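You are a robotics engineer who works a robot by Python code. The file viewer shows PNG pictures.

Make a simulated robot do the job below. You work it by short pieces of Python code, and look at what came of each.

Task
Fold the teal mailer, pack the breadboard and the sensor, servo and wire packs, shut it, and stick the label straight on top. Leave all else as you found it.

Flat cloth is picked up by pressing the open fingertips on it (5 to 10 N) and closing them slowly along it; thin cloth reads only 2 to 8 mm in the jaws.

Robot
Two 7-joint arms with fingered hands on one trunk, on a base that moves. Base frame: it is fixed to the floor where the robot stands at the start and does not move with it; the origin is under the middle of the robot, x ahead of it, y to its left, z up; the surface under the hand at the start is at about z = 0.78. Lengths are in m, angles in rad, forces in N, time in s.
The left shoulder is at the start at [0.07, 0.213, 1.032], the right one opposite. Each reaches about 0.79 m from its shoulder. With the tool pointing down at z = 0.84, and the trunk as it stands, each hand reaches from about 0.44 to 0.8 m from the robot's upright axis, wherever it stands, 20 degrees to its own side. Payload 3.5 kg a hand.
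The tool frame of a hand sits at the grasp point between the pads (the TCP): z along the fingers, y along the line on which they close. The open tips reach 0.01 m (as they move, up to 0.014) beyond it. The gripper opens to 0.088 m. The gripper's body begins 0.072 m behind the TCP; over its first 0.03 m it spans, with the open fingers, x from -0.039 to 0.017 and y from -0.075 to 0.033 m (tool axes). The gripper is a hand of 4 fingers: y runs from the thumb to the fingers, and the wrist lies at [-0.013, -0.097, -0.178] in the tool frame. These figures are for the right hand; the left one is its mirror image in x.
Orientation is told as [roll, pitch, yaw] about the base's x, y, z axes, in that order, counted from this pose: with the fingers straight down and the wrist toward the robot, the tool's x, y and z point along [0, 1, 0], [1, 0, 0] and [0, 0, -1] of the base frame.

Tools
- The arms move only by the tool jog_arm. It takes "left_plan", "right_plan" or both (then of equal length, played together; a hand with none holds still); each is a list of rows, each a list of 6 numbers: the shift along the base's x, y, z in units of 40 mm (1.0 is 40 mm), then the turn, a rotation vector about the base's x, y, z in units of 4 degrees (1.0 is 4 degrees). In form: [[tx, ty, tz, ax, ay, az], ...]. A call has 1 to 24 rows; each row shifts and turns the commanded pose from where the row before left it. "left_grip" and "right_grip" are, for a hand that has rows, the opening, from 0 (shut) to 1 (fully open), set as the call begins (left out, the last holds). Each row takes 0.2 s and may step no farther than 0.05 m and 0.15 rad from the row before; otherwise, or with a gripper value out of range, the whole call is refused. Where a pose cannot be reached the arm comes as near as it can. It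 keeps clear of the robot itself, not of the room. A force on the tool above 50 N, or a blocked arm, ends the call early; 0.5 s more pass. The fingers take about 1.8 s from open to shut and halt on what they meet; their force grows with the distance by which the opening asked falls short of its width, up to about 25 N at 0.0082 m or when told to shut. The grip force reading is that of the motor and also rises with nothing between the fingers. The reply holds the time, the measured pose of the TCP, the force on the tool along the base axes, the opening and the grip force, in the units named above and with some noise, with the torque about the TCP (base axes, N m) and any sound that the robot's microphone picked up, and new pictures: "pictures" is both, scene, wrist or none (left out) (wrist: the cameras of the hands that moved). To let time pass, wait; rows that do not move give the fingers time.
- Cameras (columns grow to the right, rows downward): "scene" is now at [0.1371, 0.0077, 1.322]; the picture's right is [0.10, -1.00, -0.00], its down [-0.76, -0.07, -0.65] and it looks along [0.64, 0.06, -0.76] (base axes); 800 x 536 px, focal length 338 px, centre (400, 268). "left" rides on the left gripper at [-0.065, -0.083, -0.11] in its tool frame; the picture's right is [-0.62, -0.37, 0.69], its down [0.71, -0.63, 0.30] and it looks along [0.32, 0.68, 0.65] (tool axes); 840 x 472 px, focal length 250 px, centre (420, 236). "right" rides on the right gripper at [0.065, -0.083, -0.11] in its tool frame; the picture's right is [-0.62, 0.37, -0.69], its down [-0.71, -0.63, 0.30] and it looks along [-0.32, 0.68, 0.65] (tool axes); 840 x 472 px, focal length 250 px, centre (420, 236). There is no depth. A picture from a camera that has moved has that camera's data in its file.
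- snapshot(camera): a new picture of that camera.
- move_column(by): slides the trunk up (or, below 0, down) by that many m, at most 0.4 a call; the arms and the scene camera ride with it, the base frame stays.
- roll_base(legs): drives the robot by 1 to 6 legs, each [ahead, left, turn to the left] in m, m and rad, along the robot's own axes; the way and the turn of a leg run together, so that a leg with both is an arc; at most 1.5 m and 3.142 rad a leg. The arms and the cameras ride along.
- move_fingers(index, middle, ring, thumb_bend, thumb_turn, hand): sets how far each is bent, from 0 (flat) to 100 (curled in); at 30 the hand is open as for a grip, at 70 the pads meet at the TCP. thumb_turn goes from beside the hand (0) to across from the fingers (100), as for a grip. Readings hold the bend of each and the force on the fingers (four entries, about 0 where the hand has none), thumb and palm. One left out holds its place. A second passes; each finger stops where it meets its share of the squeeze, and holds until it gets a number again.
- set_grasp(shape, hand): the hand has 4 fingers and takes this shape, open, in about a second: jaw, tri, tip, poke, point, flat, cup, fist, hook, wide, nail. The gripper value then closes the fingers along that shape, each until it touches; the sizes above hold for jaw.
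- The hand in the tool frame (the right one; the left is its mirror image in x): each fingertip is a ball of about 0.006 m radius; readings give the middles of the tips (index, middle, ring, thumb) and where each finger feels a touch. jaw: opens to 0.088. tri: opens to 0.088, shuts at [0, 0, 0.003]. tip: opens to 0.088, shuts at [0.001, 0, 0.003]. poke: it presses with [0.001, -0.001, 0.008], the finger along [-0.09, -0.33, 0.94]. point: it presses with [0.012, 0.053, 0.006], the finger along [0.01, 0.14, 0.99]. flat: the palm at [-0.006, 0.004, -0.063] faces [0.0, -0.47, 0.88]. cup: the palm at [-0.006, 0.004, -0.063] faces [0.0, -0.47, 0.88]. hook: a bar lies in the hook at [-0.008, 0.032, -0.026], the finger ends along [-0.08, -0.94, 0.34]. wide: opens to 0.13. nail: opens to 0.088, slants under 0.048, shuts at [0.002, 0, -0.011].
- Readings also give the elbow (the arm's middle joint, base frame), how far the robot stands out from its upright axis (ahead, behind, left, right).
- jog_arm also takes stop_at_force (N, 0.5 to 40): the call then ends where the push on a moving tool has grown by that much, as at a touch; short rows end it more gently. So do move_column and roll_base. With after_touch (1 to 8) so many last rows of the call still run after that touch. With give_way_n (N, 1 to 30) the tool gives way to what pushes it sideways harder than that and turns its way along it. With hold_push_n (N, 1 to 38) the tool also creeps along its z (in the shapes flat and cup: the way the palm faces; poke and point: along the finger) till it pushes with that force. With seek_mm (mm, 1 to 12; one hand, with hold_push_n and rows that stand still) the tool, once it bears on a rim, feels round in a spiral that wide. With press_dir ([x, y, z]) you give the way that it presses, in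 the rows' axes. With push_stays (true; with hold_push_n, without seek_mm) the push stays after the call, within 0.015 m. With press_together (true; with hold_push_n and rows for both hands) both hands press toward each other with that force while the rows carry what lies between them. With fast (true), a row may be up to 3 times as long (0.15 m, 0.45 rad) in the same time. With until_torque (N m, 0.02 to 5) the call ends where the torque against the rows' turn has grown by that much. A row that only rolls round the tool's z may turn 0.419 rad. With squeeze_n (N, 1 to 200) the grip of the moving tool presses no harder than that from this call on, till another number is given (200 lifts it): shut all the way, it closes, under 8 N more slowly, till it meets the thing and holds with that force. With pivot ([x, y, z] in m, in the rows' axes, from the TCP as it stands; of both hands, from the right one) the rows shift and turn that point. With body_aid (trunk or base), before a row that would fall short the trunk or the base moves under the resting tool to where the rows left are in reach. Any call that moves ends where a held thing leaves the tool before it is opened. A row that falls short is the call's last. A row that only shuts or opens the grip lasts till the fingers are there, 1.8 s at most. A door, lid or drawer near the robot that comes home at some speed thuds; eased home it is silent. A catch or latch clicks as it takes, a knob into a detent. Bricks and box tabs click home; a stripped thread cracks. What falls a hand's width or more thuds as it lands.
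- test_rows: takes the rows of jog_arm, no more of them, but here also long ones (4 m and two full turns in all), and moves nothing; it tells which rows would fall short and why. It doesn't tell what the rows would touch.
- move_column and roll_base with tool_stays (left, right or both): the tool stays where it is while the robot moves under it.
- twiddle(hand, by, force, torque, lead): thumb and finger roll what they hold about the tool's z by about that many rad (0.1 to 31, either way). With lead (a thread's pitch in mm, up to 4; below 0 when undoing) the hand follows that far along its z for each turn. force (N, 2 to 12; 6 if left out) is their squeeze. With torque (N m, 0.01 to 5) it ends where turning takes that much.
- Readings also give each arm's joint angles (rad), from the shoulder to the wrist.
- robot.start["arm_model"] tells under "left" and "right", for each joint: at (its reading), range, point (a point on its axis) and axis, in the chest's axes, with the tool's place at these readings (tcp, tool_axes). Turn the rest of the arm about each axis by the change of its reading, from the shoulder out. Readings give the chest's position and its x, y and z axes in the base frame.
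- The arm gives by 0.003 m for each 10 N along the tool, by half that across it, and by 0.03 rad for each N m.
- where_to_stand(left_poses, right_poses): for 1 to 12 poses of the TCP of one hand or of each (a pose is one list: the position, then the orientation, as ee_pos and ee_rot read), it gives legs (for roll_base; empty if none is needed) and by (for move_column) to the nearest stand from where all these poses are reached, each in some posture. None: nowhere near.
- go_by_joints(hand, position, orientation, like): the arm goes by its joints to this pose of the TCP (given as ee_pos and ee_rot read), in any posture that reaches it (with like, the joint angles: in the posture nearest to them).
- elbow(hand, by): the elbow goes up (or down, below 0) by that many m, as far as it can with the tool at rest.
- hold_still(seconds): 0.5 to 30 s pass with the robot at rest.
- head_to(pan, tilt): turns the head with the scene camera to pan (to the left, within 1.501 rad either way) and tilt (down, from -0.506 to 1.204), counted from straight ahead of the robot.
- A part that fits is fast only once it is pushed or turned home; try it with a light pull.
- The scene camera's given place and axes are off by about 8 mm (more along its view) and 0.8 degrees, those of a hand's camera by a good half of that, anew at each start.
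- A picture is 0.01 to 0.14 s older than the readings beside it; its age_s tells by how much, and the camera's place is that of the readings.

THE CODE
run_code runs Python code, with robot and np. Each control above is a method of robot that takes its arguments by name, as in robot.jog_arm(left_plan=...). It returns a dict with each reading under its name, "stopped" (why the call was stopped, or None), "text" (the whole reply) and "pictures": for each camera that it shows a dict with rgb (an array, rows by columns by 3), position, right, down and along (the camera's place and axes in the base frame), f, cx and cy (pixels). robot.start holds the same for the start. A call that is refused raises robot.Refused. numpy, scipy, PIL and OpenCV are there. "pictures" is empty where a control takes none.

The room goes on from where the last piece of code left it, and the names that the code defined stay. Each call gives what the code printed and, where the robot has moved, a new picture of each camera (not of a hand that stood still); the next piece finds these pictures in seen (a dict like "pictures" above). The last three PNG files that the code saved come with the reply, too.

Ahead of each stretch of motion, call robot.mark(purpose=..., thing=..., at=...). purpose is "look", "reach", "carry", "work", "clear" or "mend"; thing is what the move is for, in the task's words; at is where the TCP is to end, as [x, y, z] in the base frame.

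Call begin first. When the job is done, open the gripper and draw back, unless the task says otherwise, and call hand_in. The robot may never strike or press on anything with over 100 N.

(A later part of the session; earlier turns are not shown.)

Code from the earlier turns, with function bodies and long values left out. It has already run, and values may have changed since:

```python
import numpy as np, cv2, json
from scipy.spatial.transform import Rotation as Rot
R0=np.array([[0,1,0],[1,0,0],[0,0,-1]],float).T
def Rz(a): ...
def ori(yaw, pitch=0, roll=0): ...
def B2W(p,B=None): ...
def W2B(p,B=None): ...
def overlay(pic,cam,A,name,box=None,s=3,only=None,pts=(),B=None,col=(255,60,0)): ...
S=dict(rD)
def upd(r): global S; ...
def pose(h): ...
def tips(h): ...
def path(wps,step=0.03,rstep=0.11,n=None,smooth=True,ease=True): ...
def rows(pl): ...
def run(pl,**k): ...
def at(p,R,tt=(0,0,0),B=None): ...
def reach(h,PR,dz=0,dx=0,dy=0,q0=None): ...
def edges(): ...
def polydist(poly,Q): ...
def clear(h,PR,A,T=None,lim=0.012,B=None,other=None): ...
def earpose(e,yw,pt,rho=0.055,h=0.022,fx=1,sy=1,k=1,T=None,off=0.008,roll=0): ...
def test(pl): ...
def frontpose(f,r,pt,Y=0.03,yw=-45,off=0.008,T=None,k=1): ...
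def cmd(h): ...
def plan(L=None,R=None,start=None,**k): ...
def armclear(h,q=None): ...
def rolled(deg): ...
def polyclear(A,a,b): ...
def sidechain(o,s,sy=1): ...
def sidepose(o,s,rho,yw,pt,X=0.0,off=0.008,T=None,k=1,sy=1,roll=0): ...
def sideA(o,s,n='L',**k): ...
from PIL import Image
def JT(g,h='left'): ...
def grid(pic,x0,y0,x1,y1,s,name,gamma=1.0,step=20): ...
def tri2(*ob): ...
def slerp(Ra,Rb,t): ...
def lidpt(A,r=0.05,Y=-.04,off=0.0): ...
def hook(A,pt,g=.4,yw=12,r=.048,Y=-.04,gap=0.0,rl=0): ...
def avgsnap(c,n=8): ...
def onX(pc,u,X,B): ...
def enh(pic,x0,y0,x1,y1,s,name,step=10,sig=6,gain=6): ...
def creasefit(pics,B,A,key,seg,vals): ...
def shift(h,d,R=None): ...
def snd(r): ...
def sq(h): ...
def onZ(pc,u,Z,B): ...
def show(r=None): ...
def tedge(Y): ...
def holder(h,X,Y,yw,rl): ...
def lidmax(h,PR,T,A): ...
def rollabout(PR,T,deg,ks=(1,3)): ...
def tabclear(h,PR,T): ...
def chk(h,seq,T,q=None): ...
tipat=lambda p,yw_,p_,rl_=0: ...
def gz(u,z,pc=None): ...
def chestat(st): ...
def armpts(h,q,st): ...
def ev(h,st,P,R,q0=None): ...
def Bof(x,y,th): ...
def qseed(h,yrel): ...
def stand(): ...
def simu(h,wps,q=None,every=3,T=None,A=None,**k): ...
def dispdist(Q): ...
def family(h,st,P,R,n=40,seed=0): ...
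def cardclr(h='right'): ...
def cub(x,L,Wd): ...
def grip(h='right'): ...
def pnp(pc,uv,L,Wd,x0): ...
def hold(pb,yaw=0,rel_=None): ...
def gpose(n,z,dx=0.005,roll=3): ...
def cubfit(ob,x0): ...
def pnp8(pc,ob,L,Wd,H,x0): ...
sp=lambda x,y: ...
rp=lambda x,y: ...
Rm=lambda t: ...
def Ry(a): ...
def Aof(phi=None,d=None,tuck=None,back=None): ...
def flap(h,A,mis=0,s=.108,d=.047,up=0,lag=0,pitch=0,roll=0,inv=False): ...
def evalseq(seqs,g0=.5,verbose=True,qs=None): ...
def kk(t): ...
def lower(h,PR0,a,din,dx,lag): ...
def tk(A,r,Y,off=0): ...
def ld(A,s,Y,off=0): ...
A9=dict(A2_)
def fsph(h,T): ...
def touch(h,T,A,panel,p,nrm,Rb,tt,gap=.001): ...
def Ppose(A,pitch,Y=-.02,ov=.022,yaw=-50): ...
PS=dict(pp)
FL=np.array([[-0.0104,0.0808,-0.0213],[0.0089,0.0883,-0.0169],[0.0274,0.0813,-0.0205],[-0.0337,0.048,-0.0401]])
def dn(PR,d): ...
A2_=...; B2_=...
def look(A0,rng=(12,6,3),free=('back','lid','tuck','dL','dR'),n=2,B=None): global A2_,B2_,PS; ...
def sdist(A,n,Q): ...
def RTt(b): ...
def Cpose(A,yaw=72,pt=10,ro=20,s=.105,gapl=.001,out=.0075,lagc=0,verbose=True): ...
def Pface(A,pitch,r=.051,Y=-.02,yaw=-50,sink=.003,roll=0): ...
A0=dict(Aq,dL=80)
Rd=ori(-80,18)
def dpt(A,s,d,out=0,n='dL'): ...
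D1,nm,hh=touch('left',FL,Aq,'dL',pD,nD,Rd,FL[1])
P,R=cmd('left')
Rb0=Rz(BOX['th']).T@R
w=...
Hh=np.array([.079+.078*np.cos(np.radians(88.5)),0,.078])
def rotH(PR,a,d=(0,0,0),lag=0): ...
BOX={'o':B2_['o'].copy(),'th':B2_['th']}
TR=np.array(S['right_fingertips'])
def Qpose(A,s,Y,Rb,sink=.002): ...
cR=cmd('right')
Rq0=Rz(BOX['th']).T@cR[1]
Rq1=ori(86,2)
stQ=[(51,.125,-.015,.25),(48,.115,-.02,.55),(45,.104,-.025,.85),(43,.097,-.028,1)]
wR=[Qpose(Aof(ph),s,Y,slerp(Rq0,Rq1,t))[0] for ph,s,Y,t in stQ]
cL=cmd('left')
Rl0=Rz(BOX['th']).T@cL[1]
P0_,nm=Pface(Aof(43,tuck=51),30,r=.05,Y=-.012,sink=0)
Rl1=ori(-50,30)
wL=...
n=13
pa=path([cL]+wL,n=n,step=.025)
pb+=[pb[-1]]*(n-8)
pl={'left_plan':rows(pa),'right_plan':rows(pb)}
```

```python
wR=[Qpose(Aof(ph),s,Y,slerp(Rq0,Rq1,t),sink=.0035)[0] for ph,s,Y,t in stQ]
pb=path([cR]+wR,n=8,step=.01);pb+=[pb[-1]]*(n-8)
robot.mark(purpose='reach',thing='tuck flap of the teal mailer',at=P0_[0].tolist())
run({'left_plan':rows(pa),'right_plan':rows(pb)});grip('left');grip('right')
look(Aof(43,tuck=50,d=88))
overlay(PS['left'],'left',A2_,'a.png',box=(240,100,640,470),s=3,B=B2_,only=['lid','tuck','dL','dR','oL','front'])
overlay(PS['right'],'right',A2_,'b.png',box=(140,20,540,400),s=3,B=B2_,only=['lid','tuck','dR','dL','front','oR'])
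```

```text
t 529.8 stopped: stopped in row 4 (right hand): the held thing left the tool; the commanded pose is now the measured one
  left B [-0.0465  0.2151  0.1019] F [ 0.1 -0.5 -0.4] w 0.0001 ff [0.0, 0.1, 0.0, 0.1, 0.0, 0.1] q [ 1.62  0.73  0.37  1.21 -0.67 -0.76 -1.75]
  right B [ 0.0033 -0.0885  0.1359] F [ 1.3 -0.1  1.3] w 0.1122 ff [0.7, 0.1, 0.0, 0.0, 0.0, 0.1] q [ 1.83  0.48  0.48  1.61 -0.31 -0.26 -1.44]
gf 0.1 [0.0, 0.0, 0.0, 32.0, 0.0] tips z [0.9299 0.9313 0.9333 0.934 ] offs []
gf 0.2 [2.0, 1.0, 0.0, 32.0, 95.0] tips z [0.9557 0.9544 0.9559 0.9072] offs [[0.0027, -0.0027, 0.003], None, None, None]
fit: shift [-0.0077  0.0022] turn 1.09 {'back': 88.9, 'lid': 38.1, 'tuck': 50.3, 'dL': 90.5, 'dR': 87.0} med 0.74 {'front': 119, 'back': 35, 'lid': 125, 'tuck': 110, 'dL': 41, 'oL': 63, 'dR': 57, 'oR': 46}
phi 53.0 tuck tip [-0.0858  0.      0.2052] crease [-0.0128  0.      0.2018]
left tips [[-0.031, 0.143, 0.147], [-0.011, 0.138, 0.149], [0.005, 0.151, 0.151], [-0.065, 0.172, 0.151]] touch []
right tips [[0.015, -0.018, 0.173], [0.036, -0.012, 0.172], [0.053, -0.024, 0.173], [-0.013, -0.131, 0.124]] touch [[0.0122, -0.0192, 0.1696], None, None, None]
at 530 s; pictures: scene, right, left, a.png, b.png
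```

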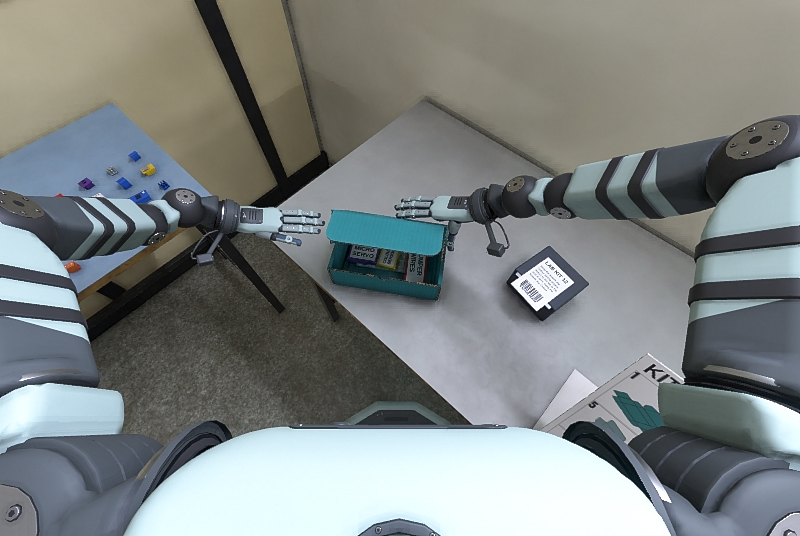

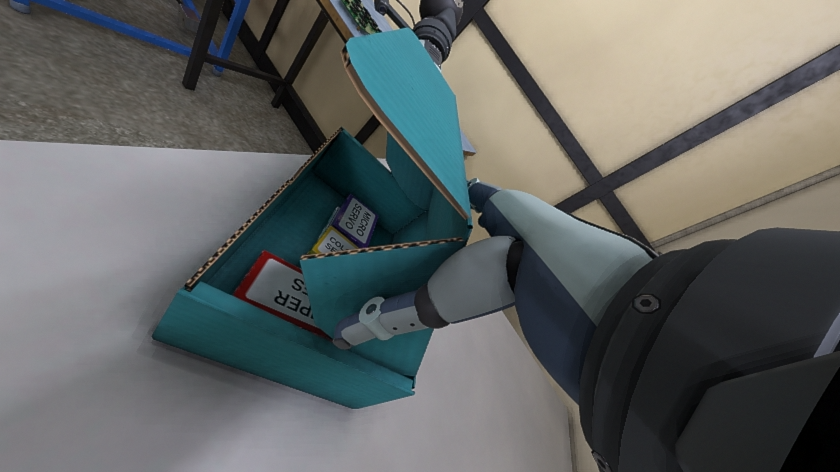

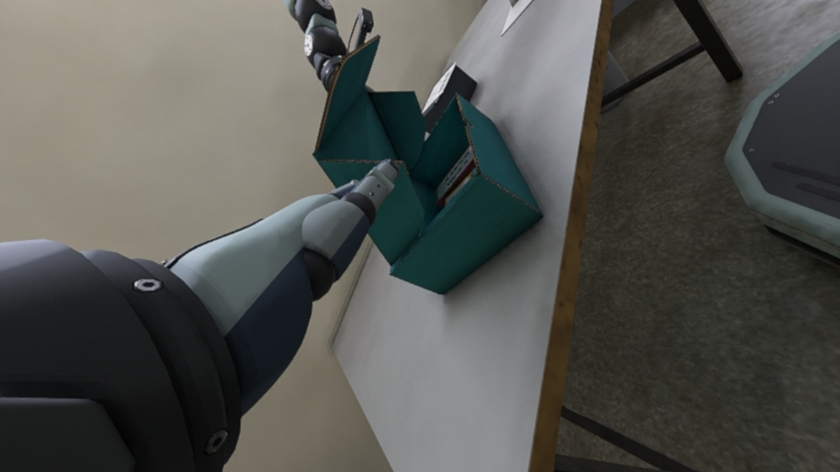

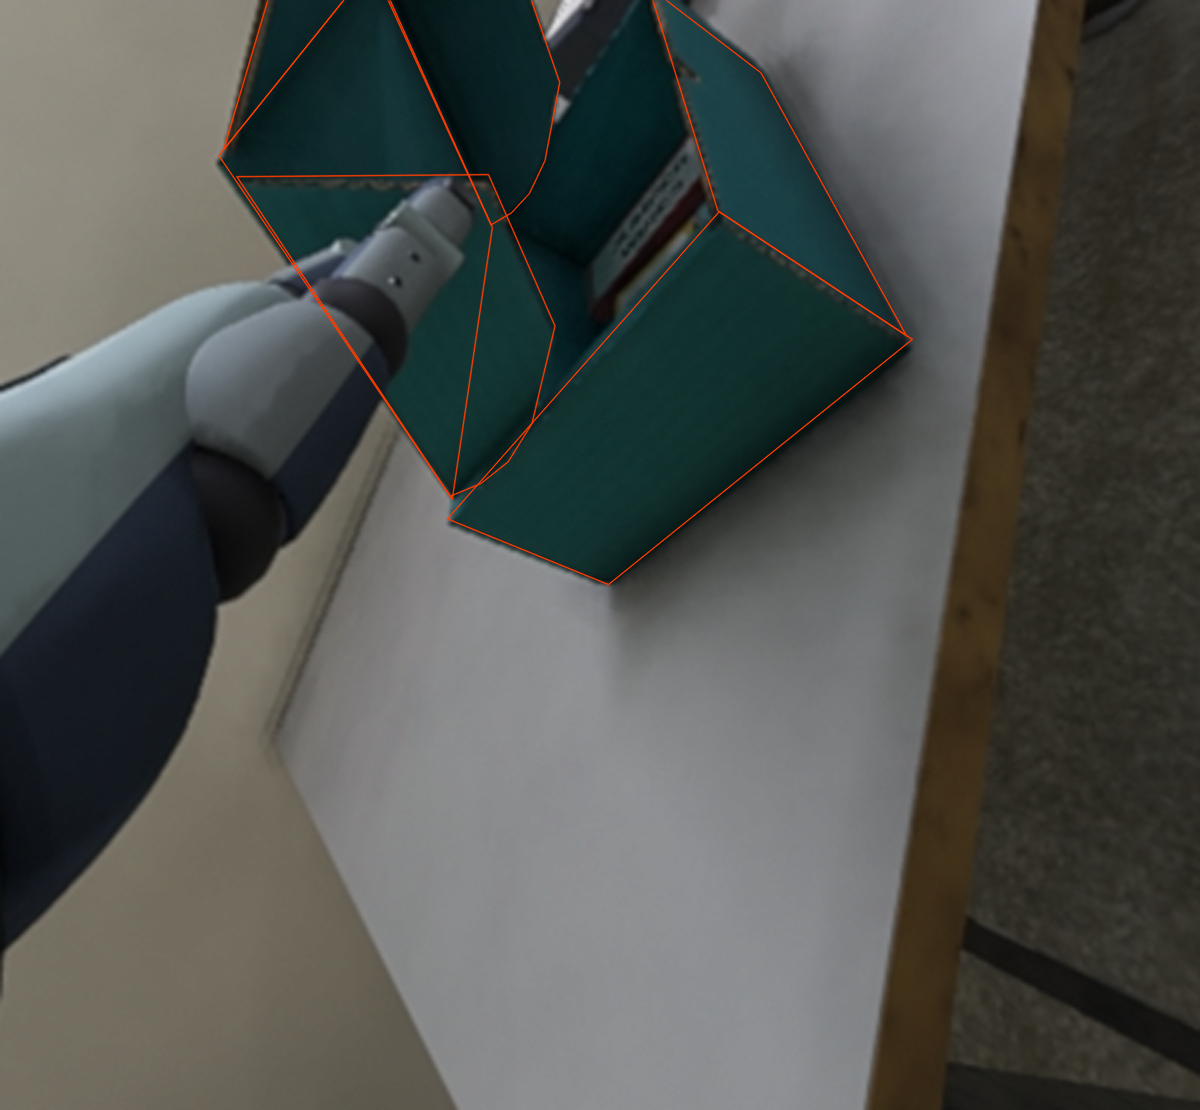

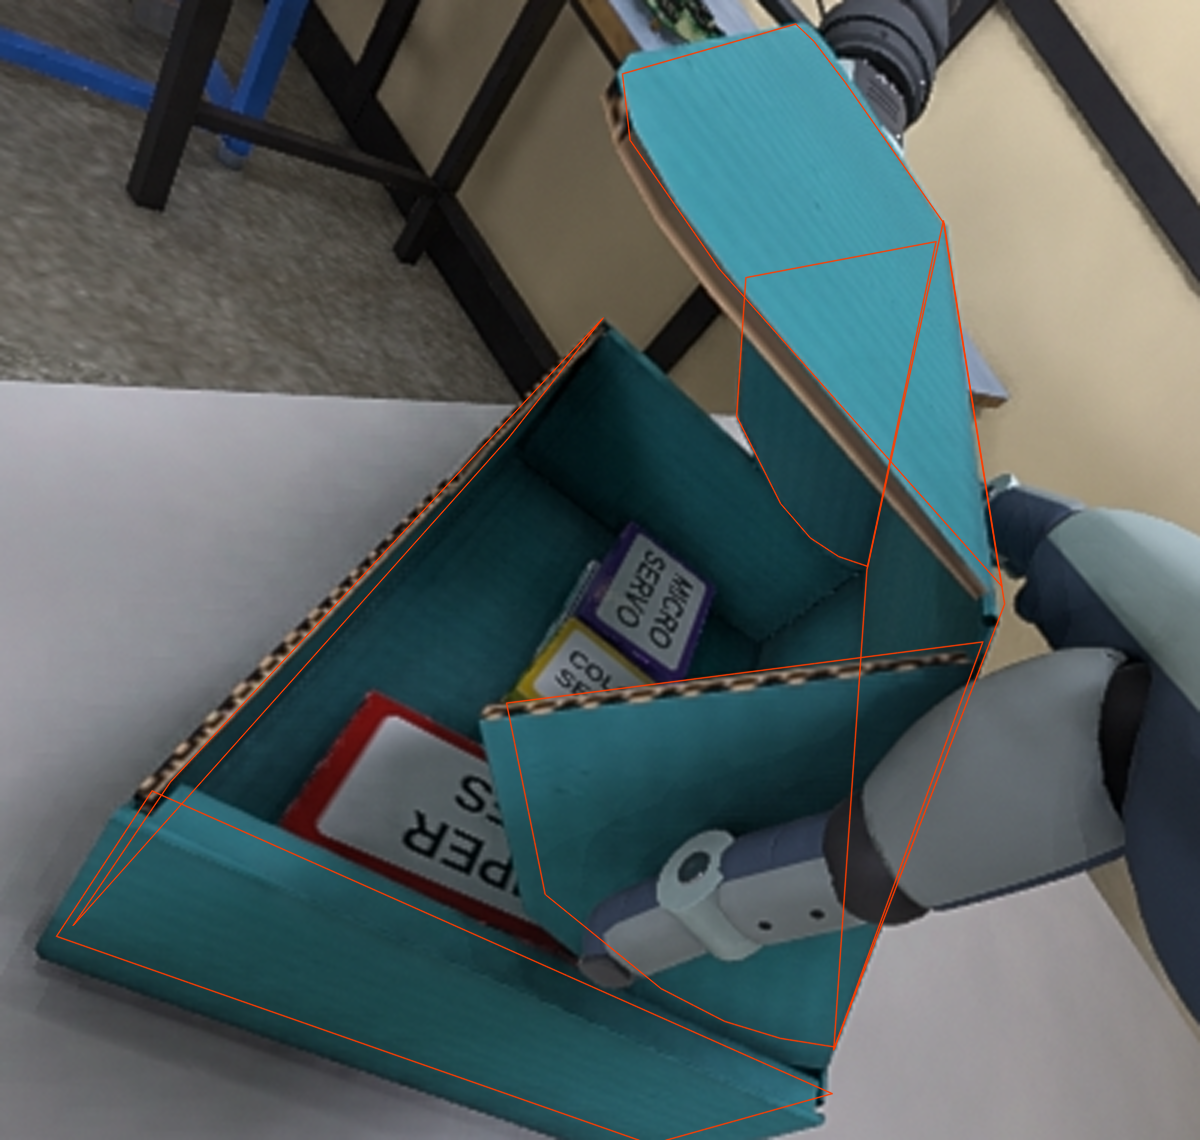

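```python
BOX={'o':B2_['o'].copy(),'th':B2_['th']};print(BOX['o'],np.degrees(BOX['th']),B2W([-.079,.123,0]))
TR=np.array(S['right_fingertips']);print(sdist(Aof(53),'lid',W2B(tips('right')))[:3].round(4)-[.157,0,0])
cL=cmd('left');Rl0=Rz(BOX['th']).T@cL[1];cR=cmd('right');Rq0=Rz(BOX['th']).T@cR[1]
A1=Aof(53,tuck=50.5,d=88)
P0_,nm=Pface(A1,33,r=.049,Y=-.012,sink=0,roll=-3);print(nm,W2B(P0_[0]+P0_[1]@FL[2]).round(3));Rl1=ori(-50,33,-3)
wL=[at([-.045,.14,.222],slerp(Rl0,Rl1,.35),FL[1]),at([-.062,.045,.24],slerp(Rl0,Rl1,.85),FL[2]),dn(P0_,[0,.003,.008])]
pa=path([cL]+wL,step=.025);print([clear('left',a,A1,T=FL,other=cR) for a in pa])
stP=[(53,51,33,.049,.001),(52,63,30,.05,.002),(50,75,26,.051,.003),(47,86,22,.051,.004),(43.5,95,18,.051,.005),(40,102,14,.051,.005),(36,106,11,.05,.005)]
wP=[Pface(Aof(ph,tuck=th),pt,r,Y=-.012,sink=sk,roll=-3)[0] for ph,th,pt,r,sk in stP]
tq=np.linspace(0,1,len(stP))
wQ=[Qpose(Aof(s_[0]),.113-.018*t,-.018-.01*t,slerp(Rq0,Rq1,t),sink=.0035)[0] for s_,t in zip(stP,tq)]
for s_,a,b in zip(stP,wP,wQ):
    A=Aof(s_[0],tuck=s_[1],d=88);print(s_[:2],W2B(a[0]+a[1]@FL[2]).round(3),reach('left',a)[0],clear('left',a,A,T=FL,other=b),'|',W2B(b[0]+b[1]@TR[0]).round(3),clear('right',b,A,T=TR))
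print(W2B(tips('right'))[0])
```

```text
[0.5943 0.1973 0.7828] 29.89473581476856 [0.4646 0.2645 0.7828]
[[ 0.1153 -0.0179 -0.0048]
 [ 0.1018 -0.0119 -0.0206]
 [ 0.0927 -0.0237 -0.035 ]]
tip2 [-0.061 -0.012  0.211]
['', '', '', '', '', '', '', '', '', '', '', '', '', 'tip2/tuck:9 tip1/tuck:10 tip0/tuck:11 f1/tuck:11 f2/tuck:11']
(53, 51) [-0.061 -0.012  0.209] 0.38 tip2/tuck:0 tip1/tuck:1 tip0/tuck:3 f2/tuck:3 f1/tuck:4 | [ 0.016 -0.018  0.17 ] tip0/lid:-3 palm/lid:2 f0/lid:3 thb/lid:5 thb/dR:5 palm/dR:6 palm/tuck:6
(52, 63) [-0.064 -0.012  0.195] 0.38 tip2/tuck:-1 tip1/tuck:2 tip0/tuck:8 f1/tuck:10 f2/tuck:10 | [ 0.016 -0.02   0.167] tip0/lid:-2 f0/lid:4 palm/lid:5 thb/lid:8 thb/dR:9 palm/dR:9 palm/tuck:10
(50, 75) [-0.067 -0.012  0.179] 0.38 tip2/tuck:-2 tip1/tuck:3 | [ 0.015 -0.021  0.162] tip0/lid:-3 f0/lid:6 palm/lid:9 thb/lid:12 thb/dR:12
(47, 86) [-0.066 -0.012  0.162] 0.39 tip2/tuck:-3 tip1/tuck:3 | [ 0.013 -0.023  0.156] tip0/lid:-2 f0/lid:8 tip1/lid:11
(43.5, 95) [-0.065 -0.012  0.146] 0.40 tip2/tuck:-4 tip1/tuck:3 | [ 0.01  -0.025  0.15 ] tip0/lid:-2 f0/lid:10 tip1/lid:10
(40, 102) [-0.065 -0.012  0.134] 0.41 tip2/tuck:-2 tip1/tuck:5 | [ 0.008 -0.026  0.144] tip0/lid:-2 tip1/lid:9 f0/lid:12
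(36, 106) [-0.065 -0.012  0.124] 0.42 tip2/tuck:-2 tip1/tuck:7 | [ 0.006 -0.028  0.137] tip0/lid:-3 tip1/lid:8
[ 0.0155 -0.0179  0.1729]
at 530 s; pictures: none, as the robot has not moved
```

```python
robot.mark(purpose='reach',thing='tuck flap of the teal mailer',at=P0_[0].tolist())
run({'left_plan':rows(pa)})
robot.mark(purpose='work',thing='tuck flap and lid of the teal mailer',at=wP[-1][0].tolist())
cL=cmd('left');cR=cmd('right')
def dbl(w): 
    o=[w[0]]
    for a,b in zip(w,w[1:]): o+=[((a[0]+b[0])/2,slerp(a[1],b[1],.5)),b]
    return o
pl={'left_plan':rows(dbl([cL]+wP)),'right_plan':rows(dbl([cR]+wQ))}
if not S['stopped']:
    run(pl,stop_at_force=9);grip('left');grip('right')
    look(Aof(37,tuck=103,d=88))
    overlay(PS['left'],'left',A2_,'a.png',box=(240,100,640,470),s=3,B=B2_,only=['lid','tuck','dL','dR','oL','front'])
    overlay(PS['right'],'right',A2_,'b.png',box=(140,20,540,400),s=3,B=B2_,only=['lid','tuck','dR','dL','front','oR'])
```

```text
t 532.9 stopped: None
  left B [-0.124   0.0143  0.1604] F [-0.2 -0.1  0.6] w 0.0001 ff [0.1, 0.2, 0.4, 0.1, 0.1, 0.0] q [ 1.7   0.73  0.37  2.16 -0.78  0.2  -1.92]
  right B [ 0.0064 -0.0925  0.1393] F [ 0.4 -0.3  1.5] w 0.1163 ff [0.6, 0.0, 0.1, 0.0, 0.0, 0.0] q [ 1.83  0.48  0.48  1.61 -0.31 -0.26 -1.44]
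t 536.7 stopped: None
  left B [-0.1353  0.0283  0.0883] F [-2.5 -0.4  1.5] w 0.0001 ff [0.0, 0.0, 2.8, 0.0, 0.0, 0.0] q [ 1.77  0.51  0.34  2.09 -0.43  0.35 -1.6 ]
  right B [ 0.0107 -0.106   0.1165] F [1.8 0.2 0.6] w 0.1127 ff [2.0, 0.0, 0.0, 0.0, 0.0, 0.0] q [ 1.86  0.34  0.41  1.54 -0.21 -0.33 -1.48]
gf 0.1 [0.0, 0.0, 5.0, 32.0, 0.0] tips z [0.9076 0.9046 0.8986 0.9212] offs [None, None, [0.0044, 0.0066, 0.0], None]
gf 0.9 [2.0, 1.0, 0.0, 32.0, 95.0] tips z [0.921  0.9189 0.9233 0.8957] offs [[0.0014, -0.0009, 0.0037], None, None, None]
fit: shift [ 0.0167 -0.0026] turn -2.79 {'back': 88.4, 'lid': 60.1, 'tuck': 90.6, 'dL': 85.2, 'dR': 76.8} med 0.54 {'front': 80, 'back': 32, 'lid': 62, 'tuck': 51, 'dL': 40, 'oL': 31, 'dR': 25, 'oR': 51}
phi 31.6 tuck tip [-0.0884  0.      0.0965] crease [-0.0508  0.      0.1591]
left tips [[-0.108, -0.037, 0.125], [-0.089, -0.032, 0.122], [-0.084, -0.01, 0.116], [-0.149, -0.027, 0.138]] touch [None, None, [-0.0762, -0.012, 0.1168], None]
right tips [[-0.007, -0.025, 0.138], [0.01, -0.016, 0.136], [0.028, -0.024, 0.141], [-0.015, -0.149, 0.113]] touch [[-0.0085, -0.0252, 0.1345], None, None, None]
at 537 s; pictures: scene, right, left, a.png, b.png
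```

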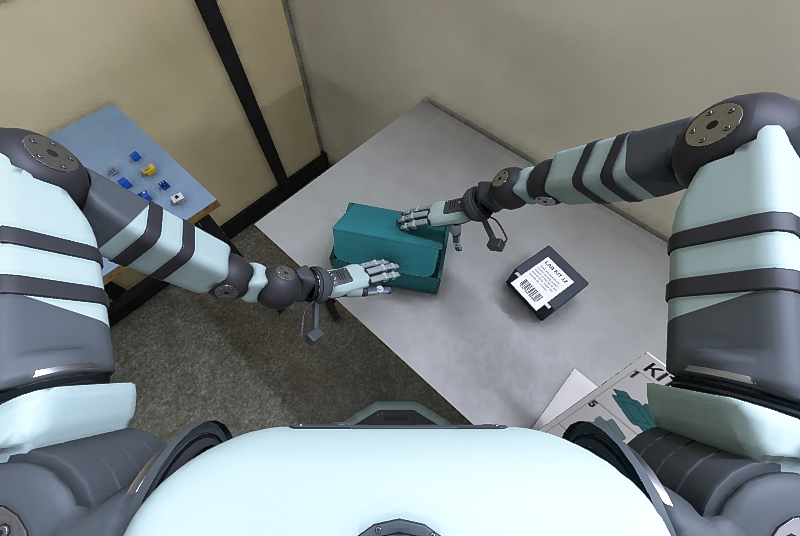

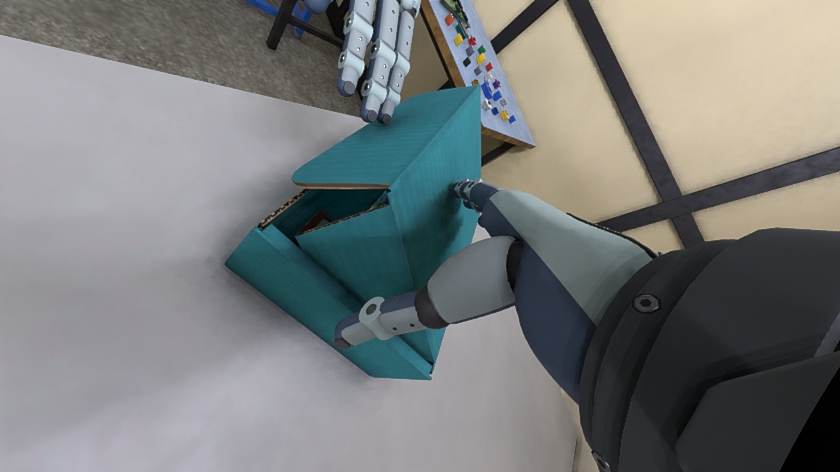

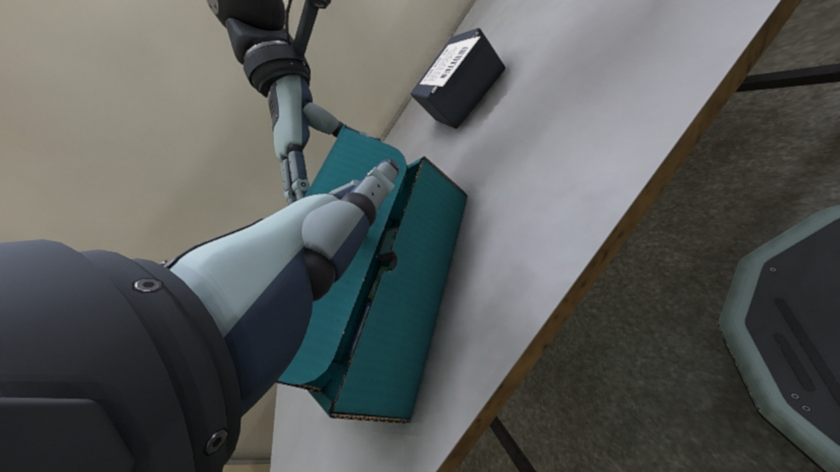

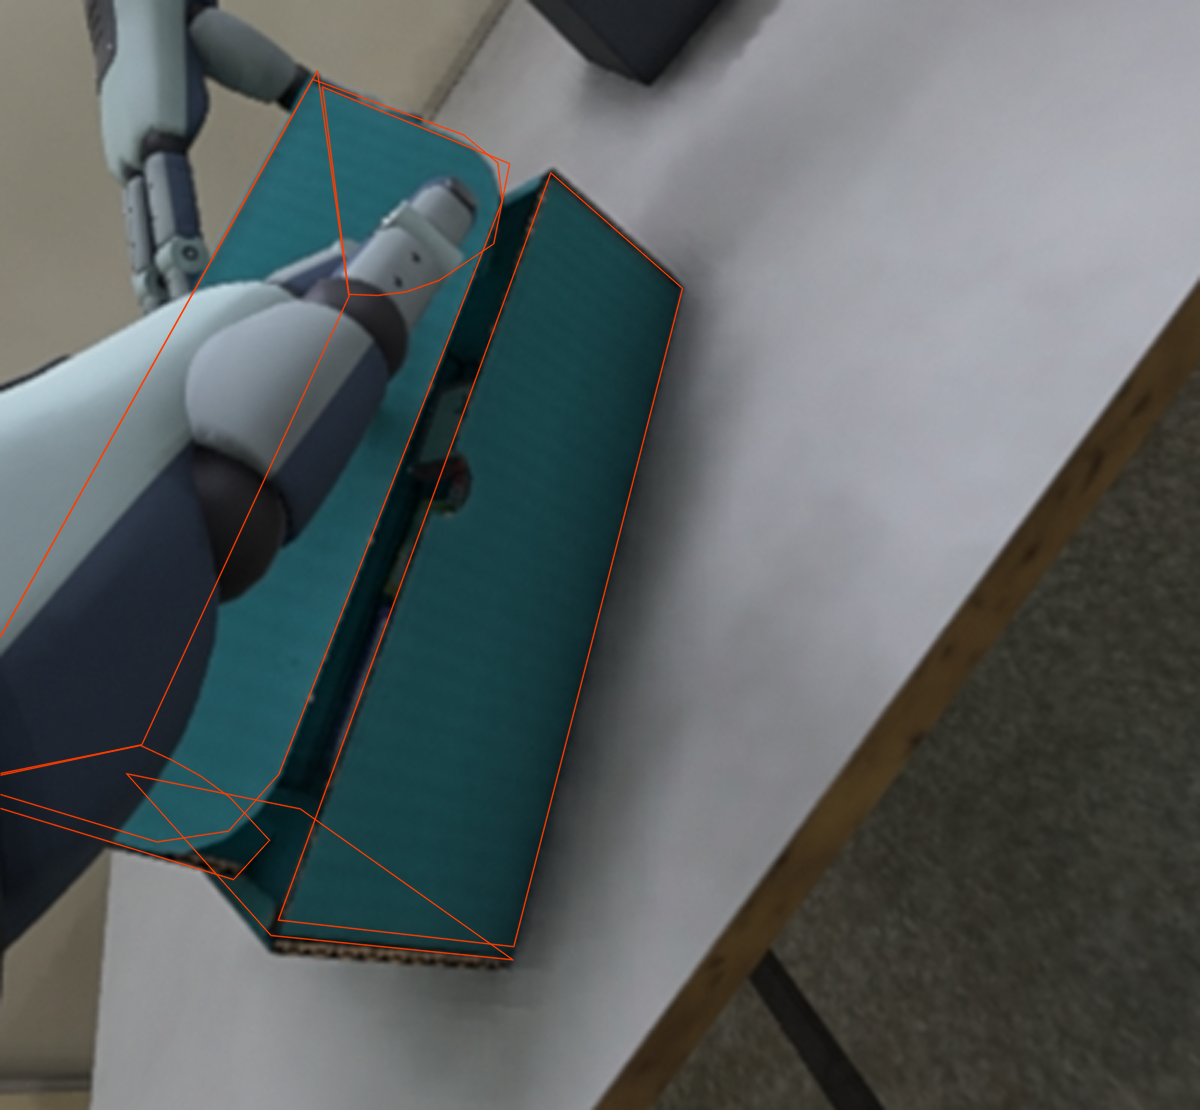

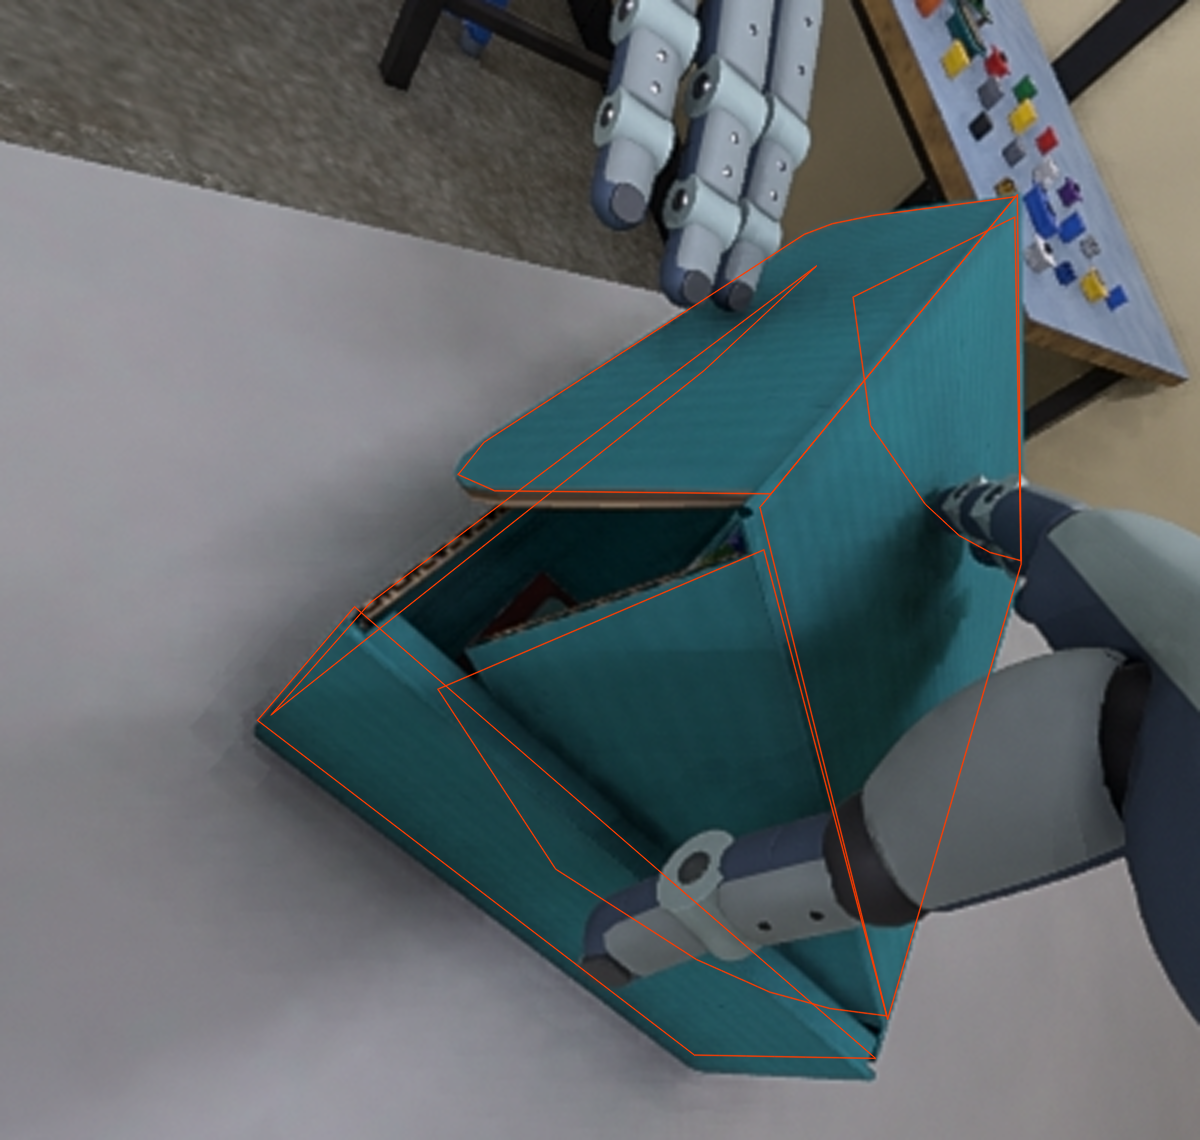

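```python
BOX={'o':B2_['o'].copy(),'th':B2_['th']};print(BOX['o'],np.degrees(BOX['th']))
upd(robot.hold_still(seconds=0.8));show()
for h in ['left','right']: print(h,(np.array(S[h+'_mean force'])@Rz(BOX['th'])).round(2),(np.array(S[h+'_moment'])@Rz(BOX['th'])).round(2),S[h+'_finger forces'],S[h+'_bend'],S[h+'_fingertips'])
look(Aof(31.6,tuck=90.6,d=88),free=('back','lid','tuck'),rng=(8,5,3),n=3)
print(sdist(A2_,'lid',W2B(tips('right'),B2_))[:3].round(4)-[.157,0,0],sdist(A2_,'tuck',W2B(tips('left'),B2_))[:3].round(4)-[.312,0,0])
overlay(PS['scene'],'scene',A2_,'c.png',box=(310,180,480,320),s=7,B=B2_,only=['lid','tuck','front','oL','oR'])
```

```text
[0.6101 0.2034 0.7828] 27.100375596421024
t 537.5 stopped: None left_mean force: [-2.15, -0.95, 0.85] right_mean force: [0.95, 0.36, 1.41]
  left B [-0.1535  0.0233  0.0885] F [-2.1  0.6  0.9] w 0.0001 ff [0.1, 0.0, 2.4, 0.0, 0.0, 0.1] q [ 1.77  0.51  0.35  2.09 -0.43  0.35 -1.6 ]
  right B [-0.0002 -0.1032  0.1169] F [-0.3  0.1  1. ] w 0.1143 ff [1.7, 0.0, 0.0, 0.1, 0.0, 0.0] q [ 1.87  0.34  0.41  1.54 -0.21 -0.33 -1.49]
left [-2.35  0.13  0.85] [-0.03 -0.14 -0.05] [0.1, 0.0, 2.4, 0.0, 0.0, 0.1] [0.0, 0.0, 0.0, 32.0, 0.0] [[-0.0094, 0.0809, -0.021], [0.0082, 0.0895, -0.0172], [0.0282, 0.0826, -0.0224], [-0.0337, 0.048, -0.0401]]
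right [ 1.01 -0.11  1.41] [ 0.13  0.02 -0.06] [1.7, 0.0, 0.0, 0.1, 0.0, 0.0] [1.0, 1.0, 0.0, 32.0, 95.0] [[0.0056, 0.0795, -0.0205], [-0.0086, 0.089, -0.0159], [-0.0273, 0.0816, -0.0206], [0.0132, -0.0458, 0.0017]]
fit: shift [ 0.0049 -0.0001] turn 0.26 {'back': 88.6, 'lid': 59.7, 'tuck': 85.1} med 0.53 {'front': 89, 'back': 33, 'lid': 65, 'tuck': 51, 'dL': 35, 'oL': 34, 'oR': 54, 'dR': 7}
phi 31.6 tuck tip [-0.0946  0.      0.1007] crease [-0.0511  0.      0.1593]
left tips [[-0.113, -0.037, 0.125], [-0.094, -0.031, 0.122], [-0.084, -0.012, 0.125], [-0.155, -0.026, 0.139]] touch [None, None, [-0.0766, -0.0141, 0.1249], None]
right tips [[-0.009, -0.024, 0.141], [0.005, -0.015, 0.137], [0.024, -0.023, 0.141], [-0.02, -0.149, 0.113]] touch [[-0.0128, -0.0237, 0.1379], None, None, None]
[[ 0.1096 -0.0245 -0.0061]
 [ 0.0952 -0.0151 -0.0101]
 [ 0.0817 -0.0232 -0.0236]] [[ 0.0644 -0.0365 -0.0292]
 [ 0.0554 -0.0314 -0.0121]
 [ 0.0474 -0.012  -0.0061]]
at 537 s; pictures: scene, c.png
```

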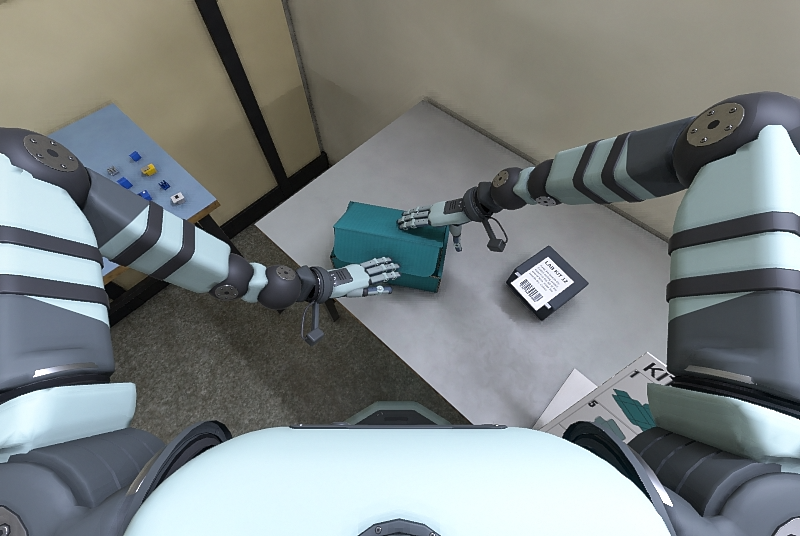

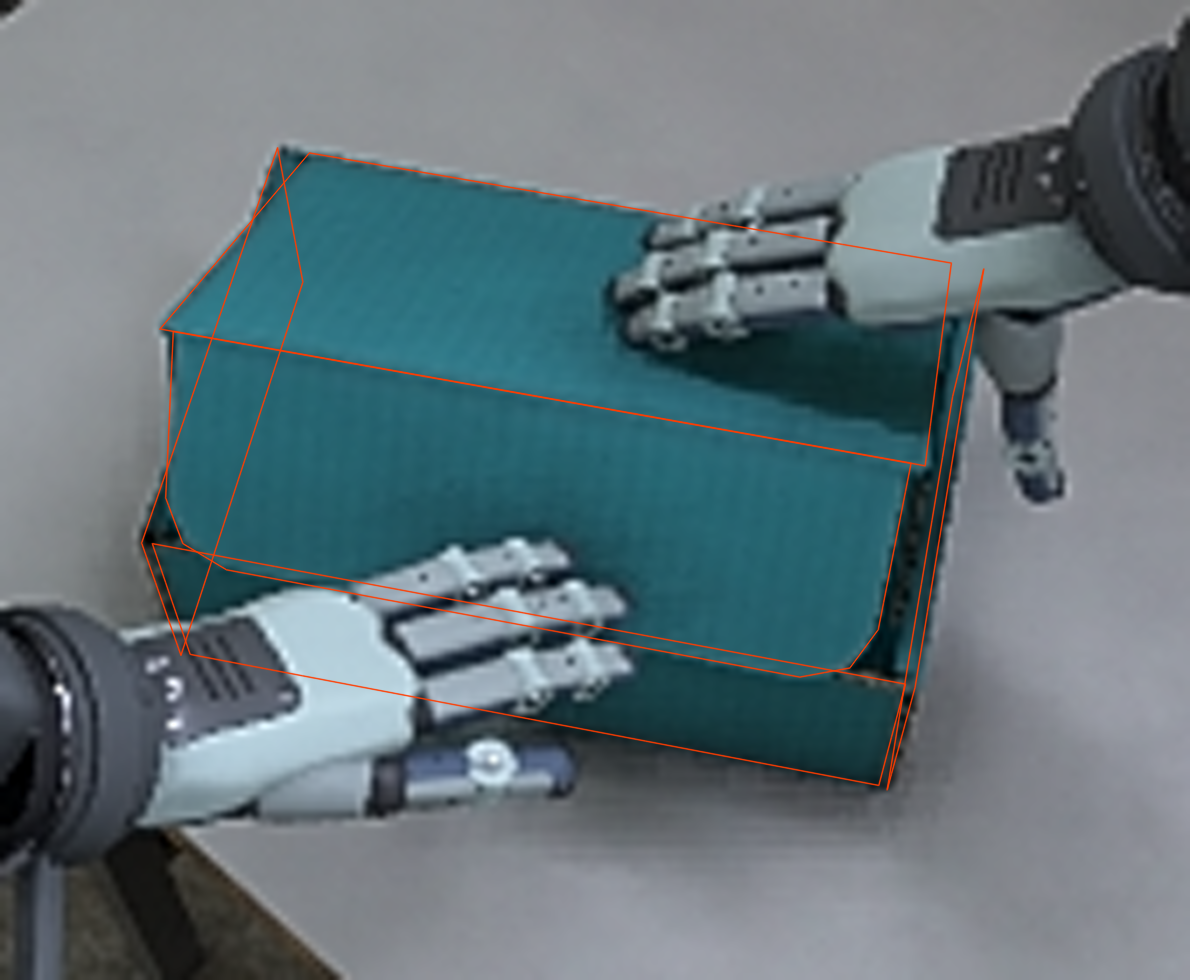

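```python
import inspect, time
BOX=B2_
look(A2_)
show()
overlay(PS['scene'],'scene',A2_,'s.png',box=(200,100,600,400),s=3,B=B2_,only=['front','lid','tuck','oL','oR','back'])
Image.fromarray(cv2.resize(PS['right']['rgb'],None,fx=1.5,fy=1.5,interpolation=cv2.INTER_CUBIC)).save('r.png')
Image.fromarray(cv2.resize(PS['left']['rgb'],None,fx=1.5,fy=1.5,interpolation=cv2.INTER_CUBIC)).save('l.png')
```

```text
fit: shift [-0. -0.] turn -0.06 {'back': 88.6, 'lid': 59.8, 'tuck': 85.1, 'dL': 84.6, 'dR': 86.8} med 0.56 {'front': 88, 'back': 34, 'lid': 63, 'tuck': 49, 'dL': 41, 'oL': 34, 'oR': 54, 'dR': 5}
phi 31.6 tuck tip [-0.0945  0.      0.1005] crease [-0.0511  0.      0.1592]
left tips [[-0.113, -0.037, 0.125], [-0.094, -0.031, 0.122], [-0.084, -0.012, 0.125], [-0.155, -0.026, 0.139]] touch [None, None, [-0.0766, -0.0142, 0.1249], None]
right tips [[-0.009, -0.024, 0.141], [0.005, -0.015, 0.137], [0.024, -0.023, 0.141], [-0.02, -0.149, 0.113]] touch [[-0.0128, -0.0237, 0.1379], None, None, None]
t 537.5 stopped: None left_mean force: [-2.15, -0.95, 0.85] right_mean force: [0.95, 0.36, 1.41]
  left B [-0.1583  0.0241  0.0885] F [-2.   0.6  0.9] w 0.0001 ff [0.1, 0.0, 2.4, 0.0, 0.0, 0.1] q [ 1.77  0.51  0.35  2.09 -0.43  0.35 -1.6 ]
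  right B [-0.0055 -0.1032  0.1169] F [-0.3  0.1  1. ] w 0.1143 ff [1.7, 0.0, 0.0, 0.1, 0.0, 0.0] q [ 1.87  0.34  0.41  1.54 -0.21 -0.33 -1.49]
at 537 s; pictures: s.png, r.png, l.png
```

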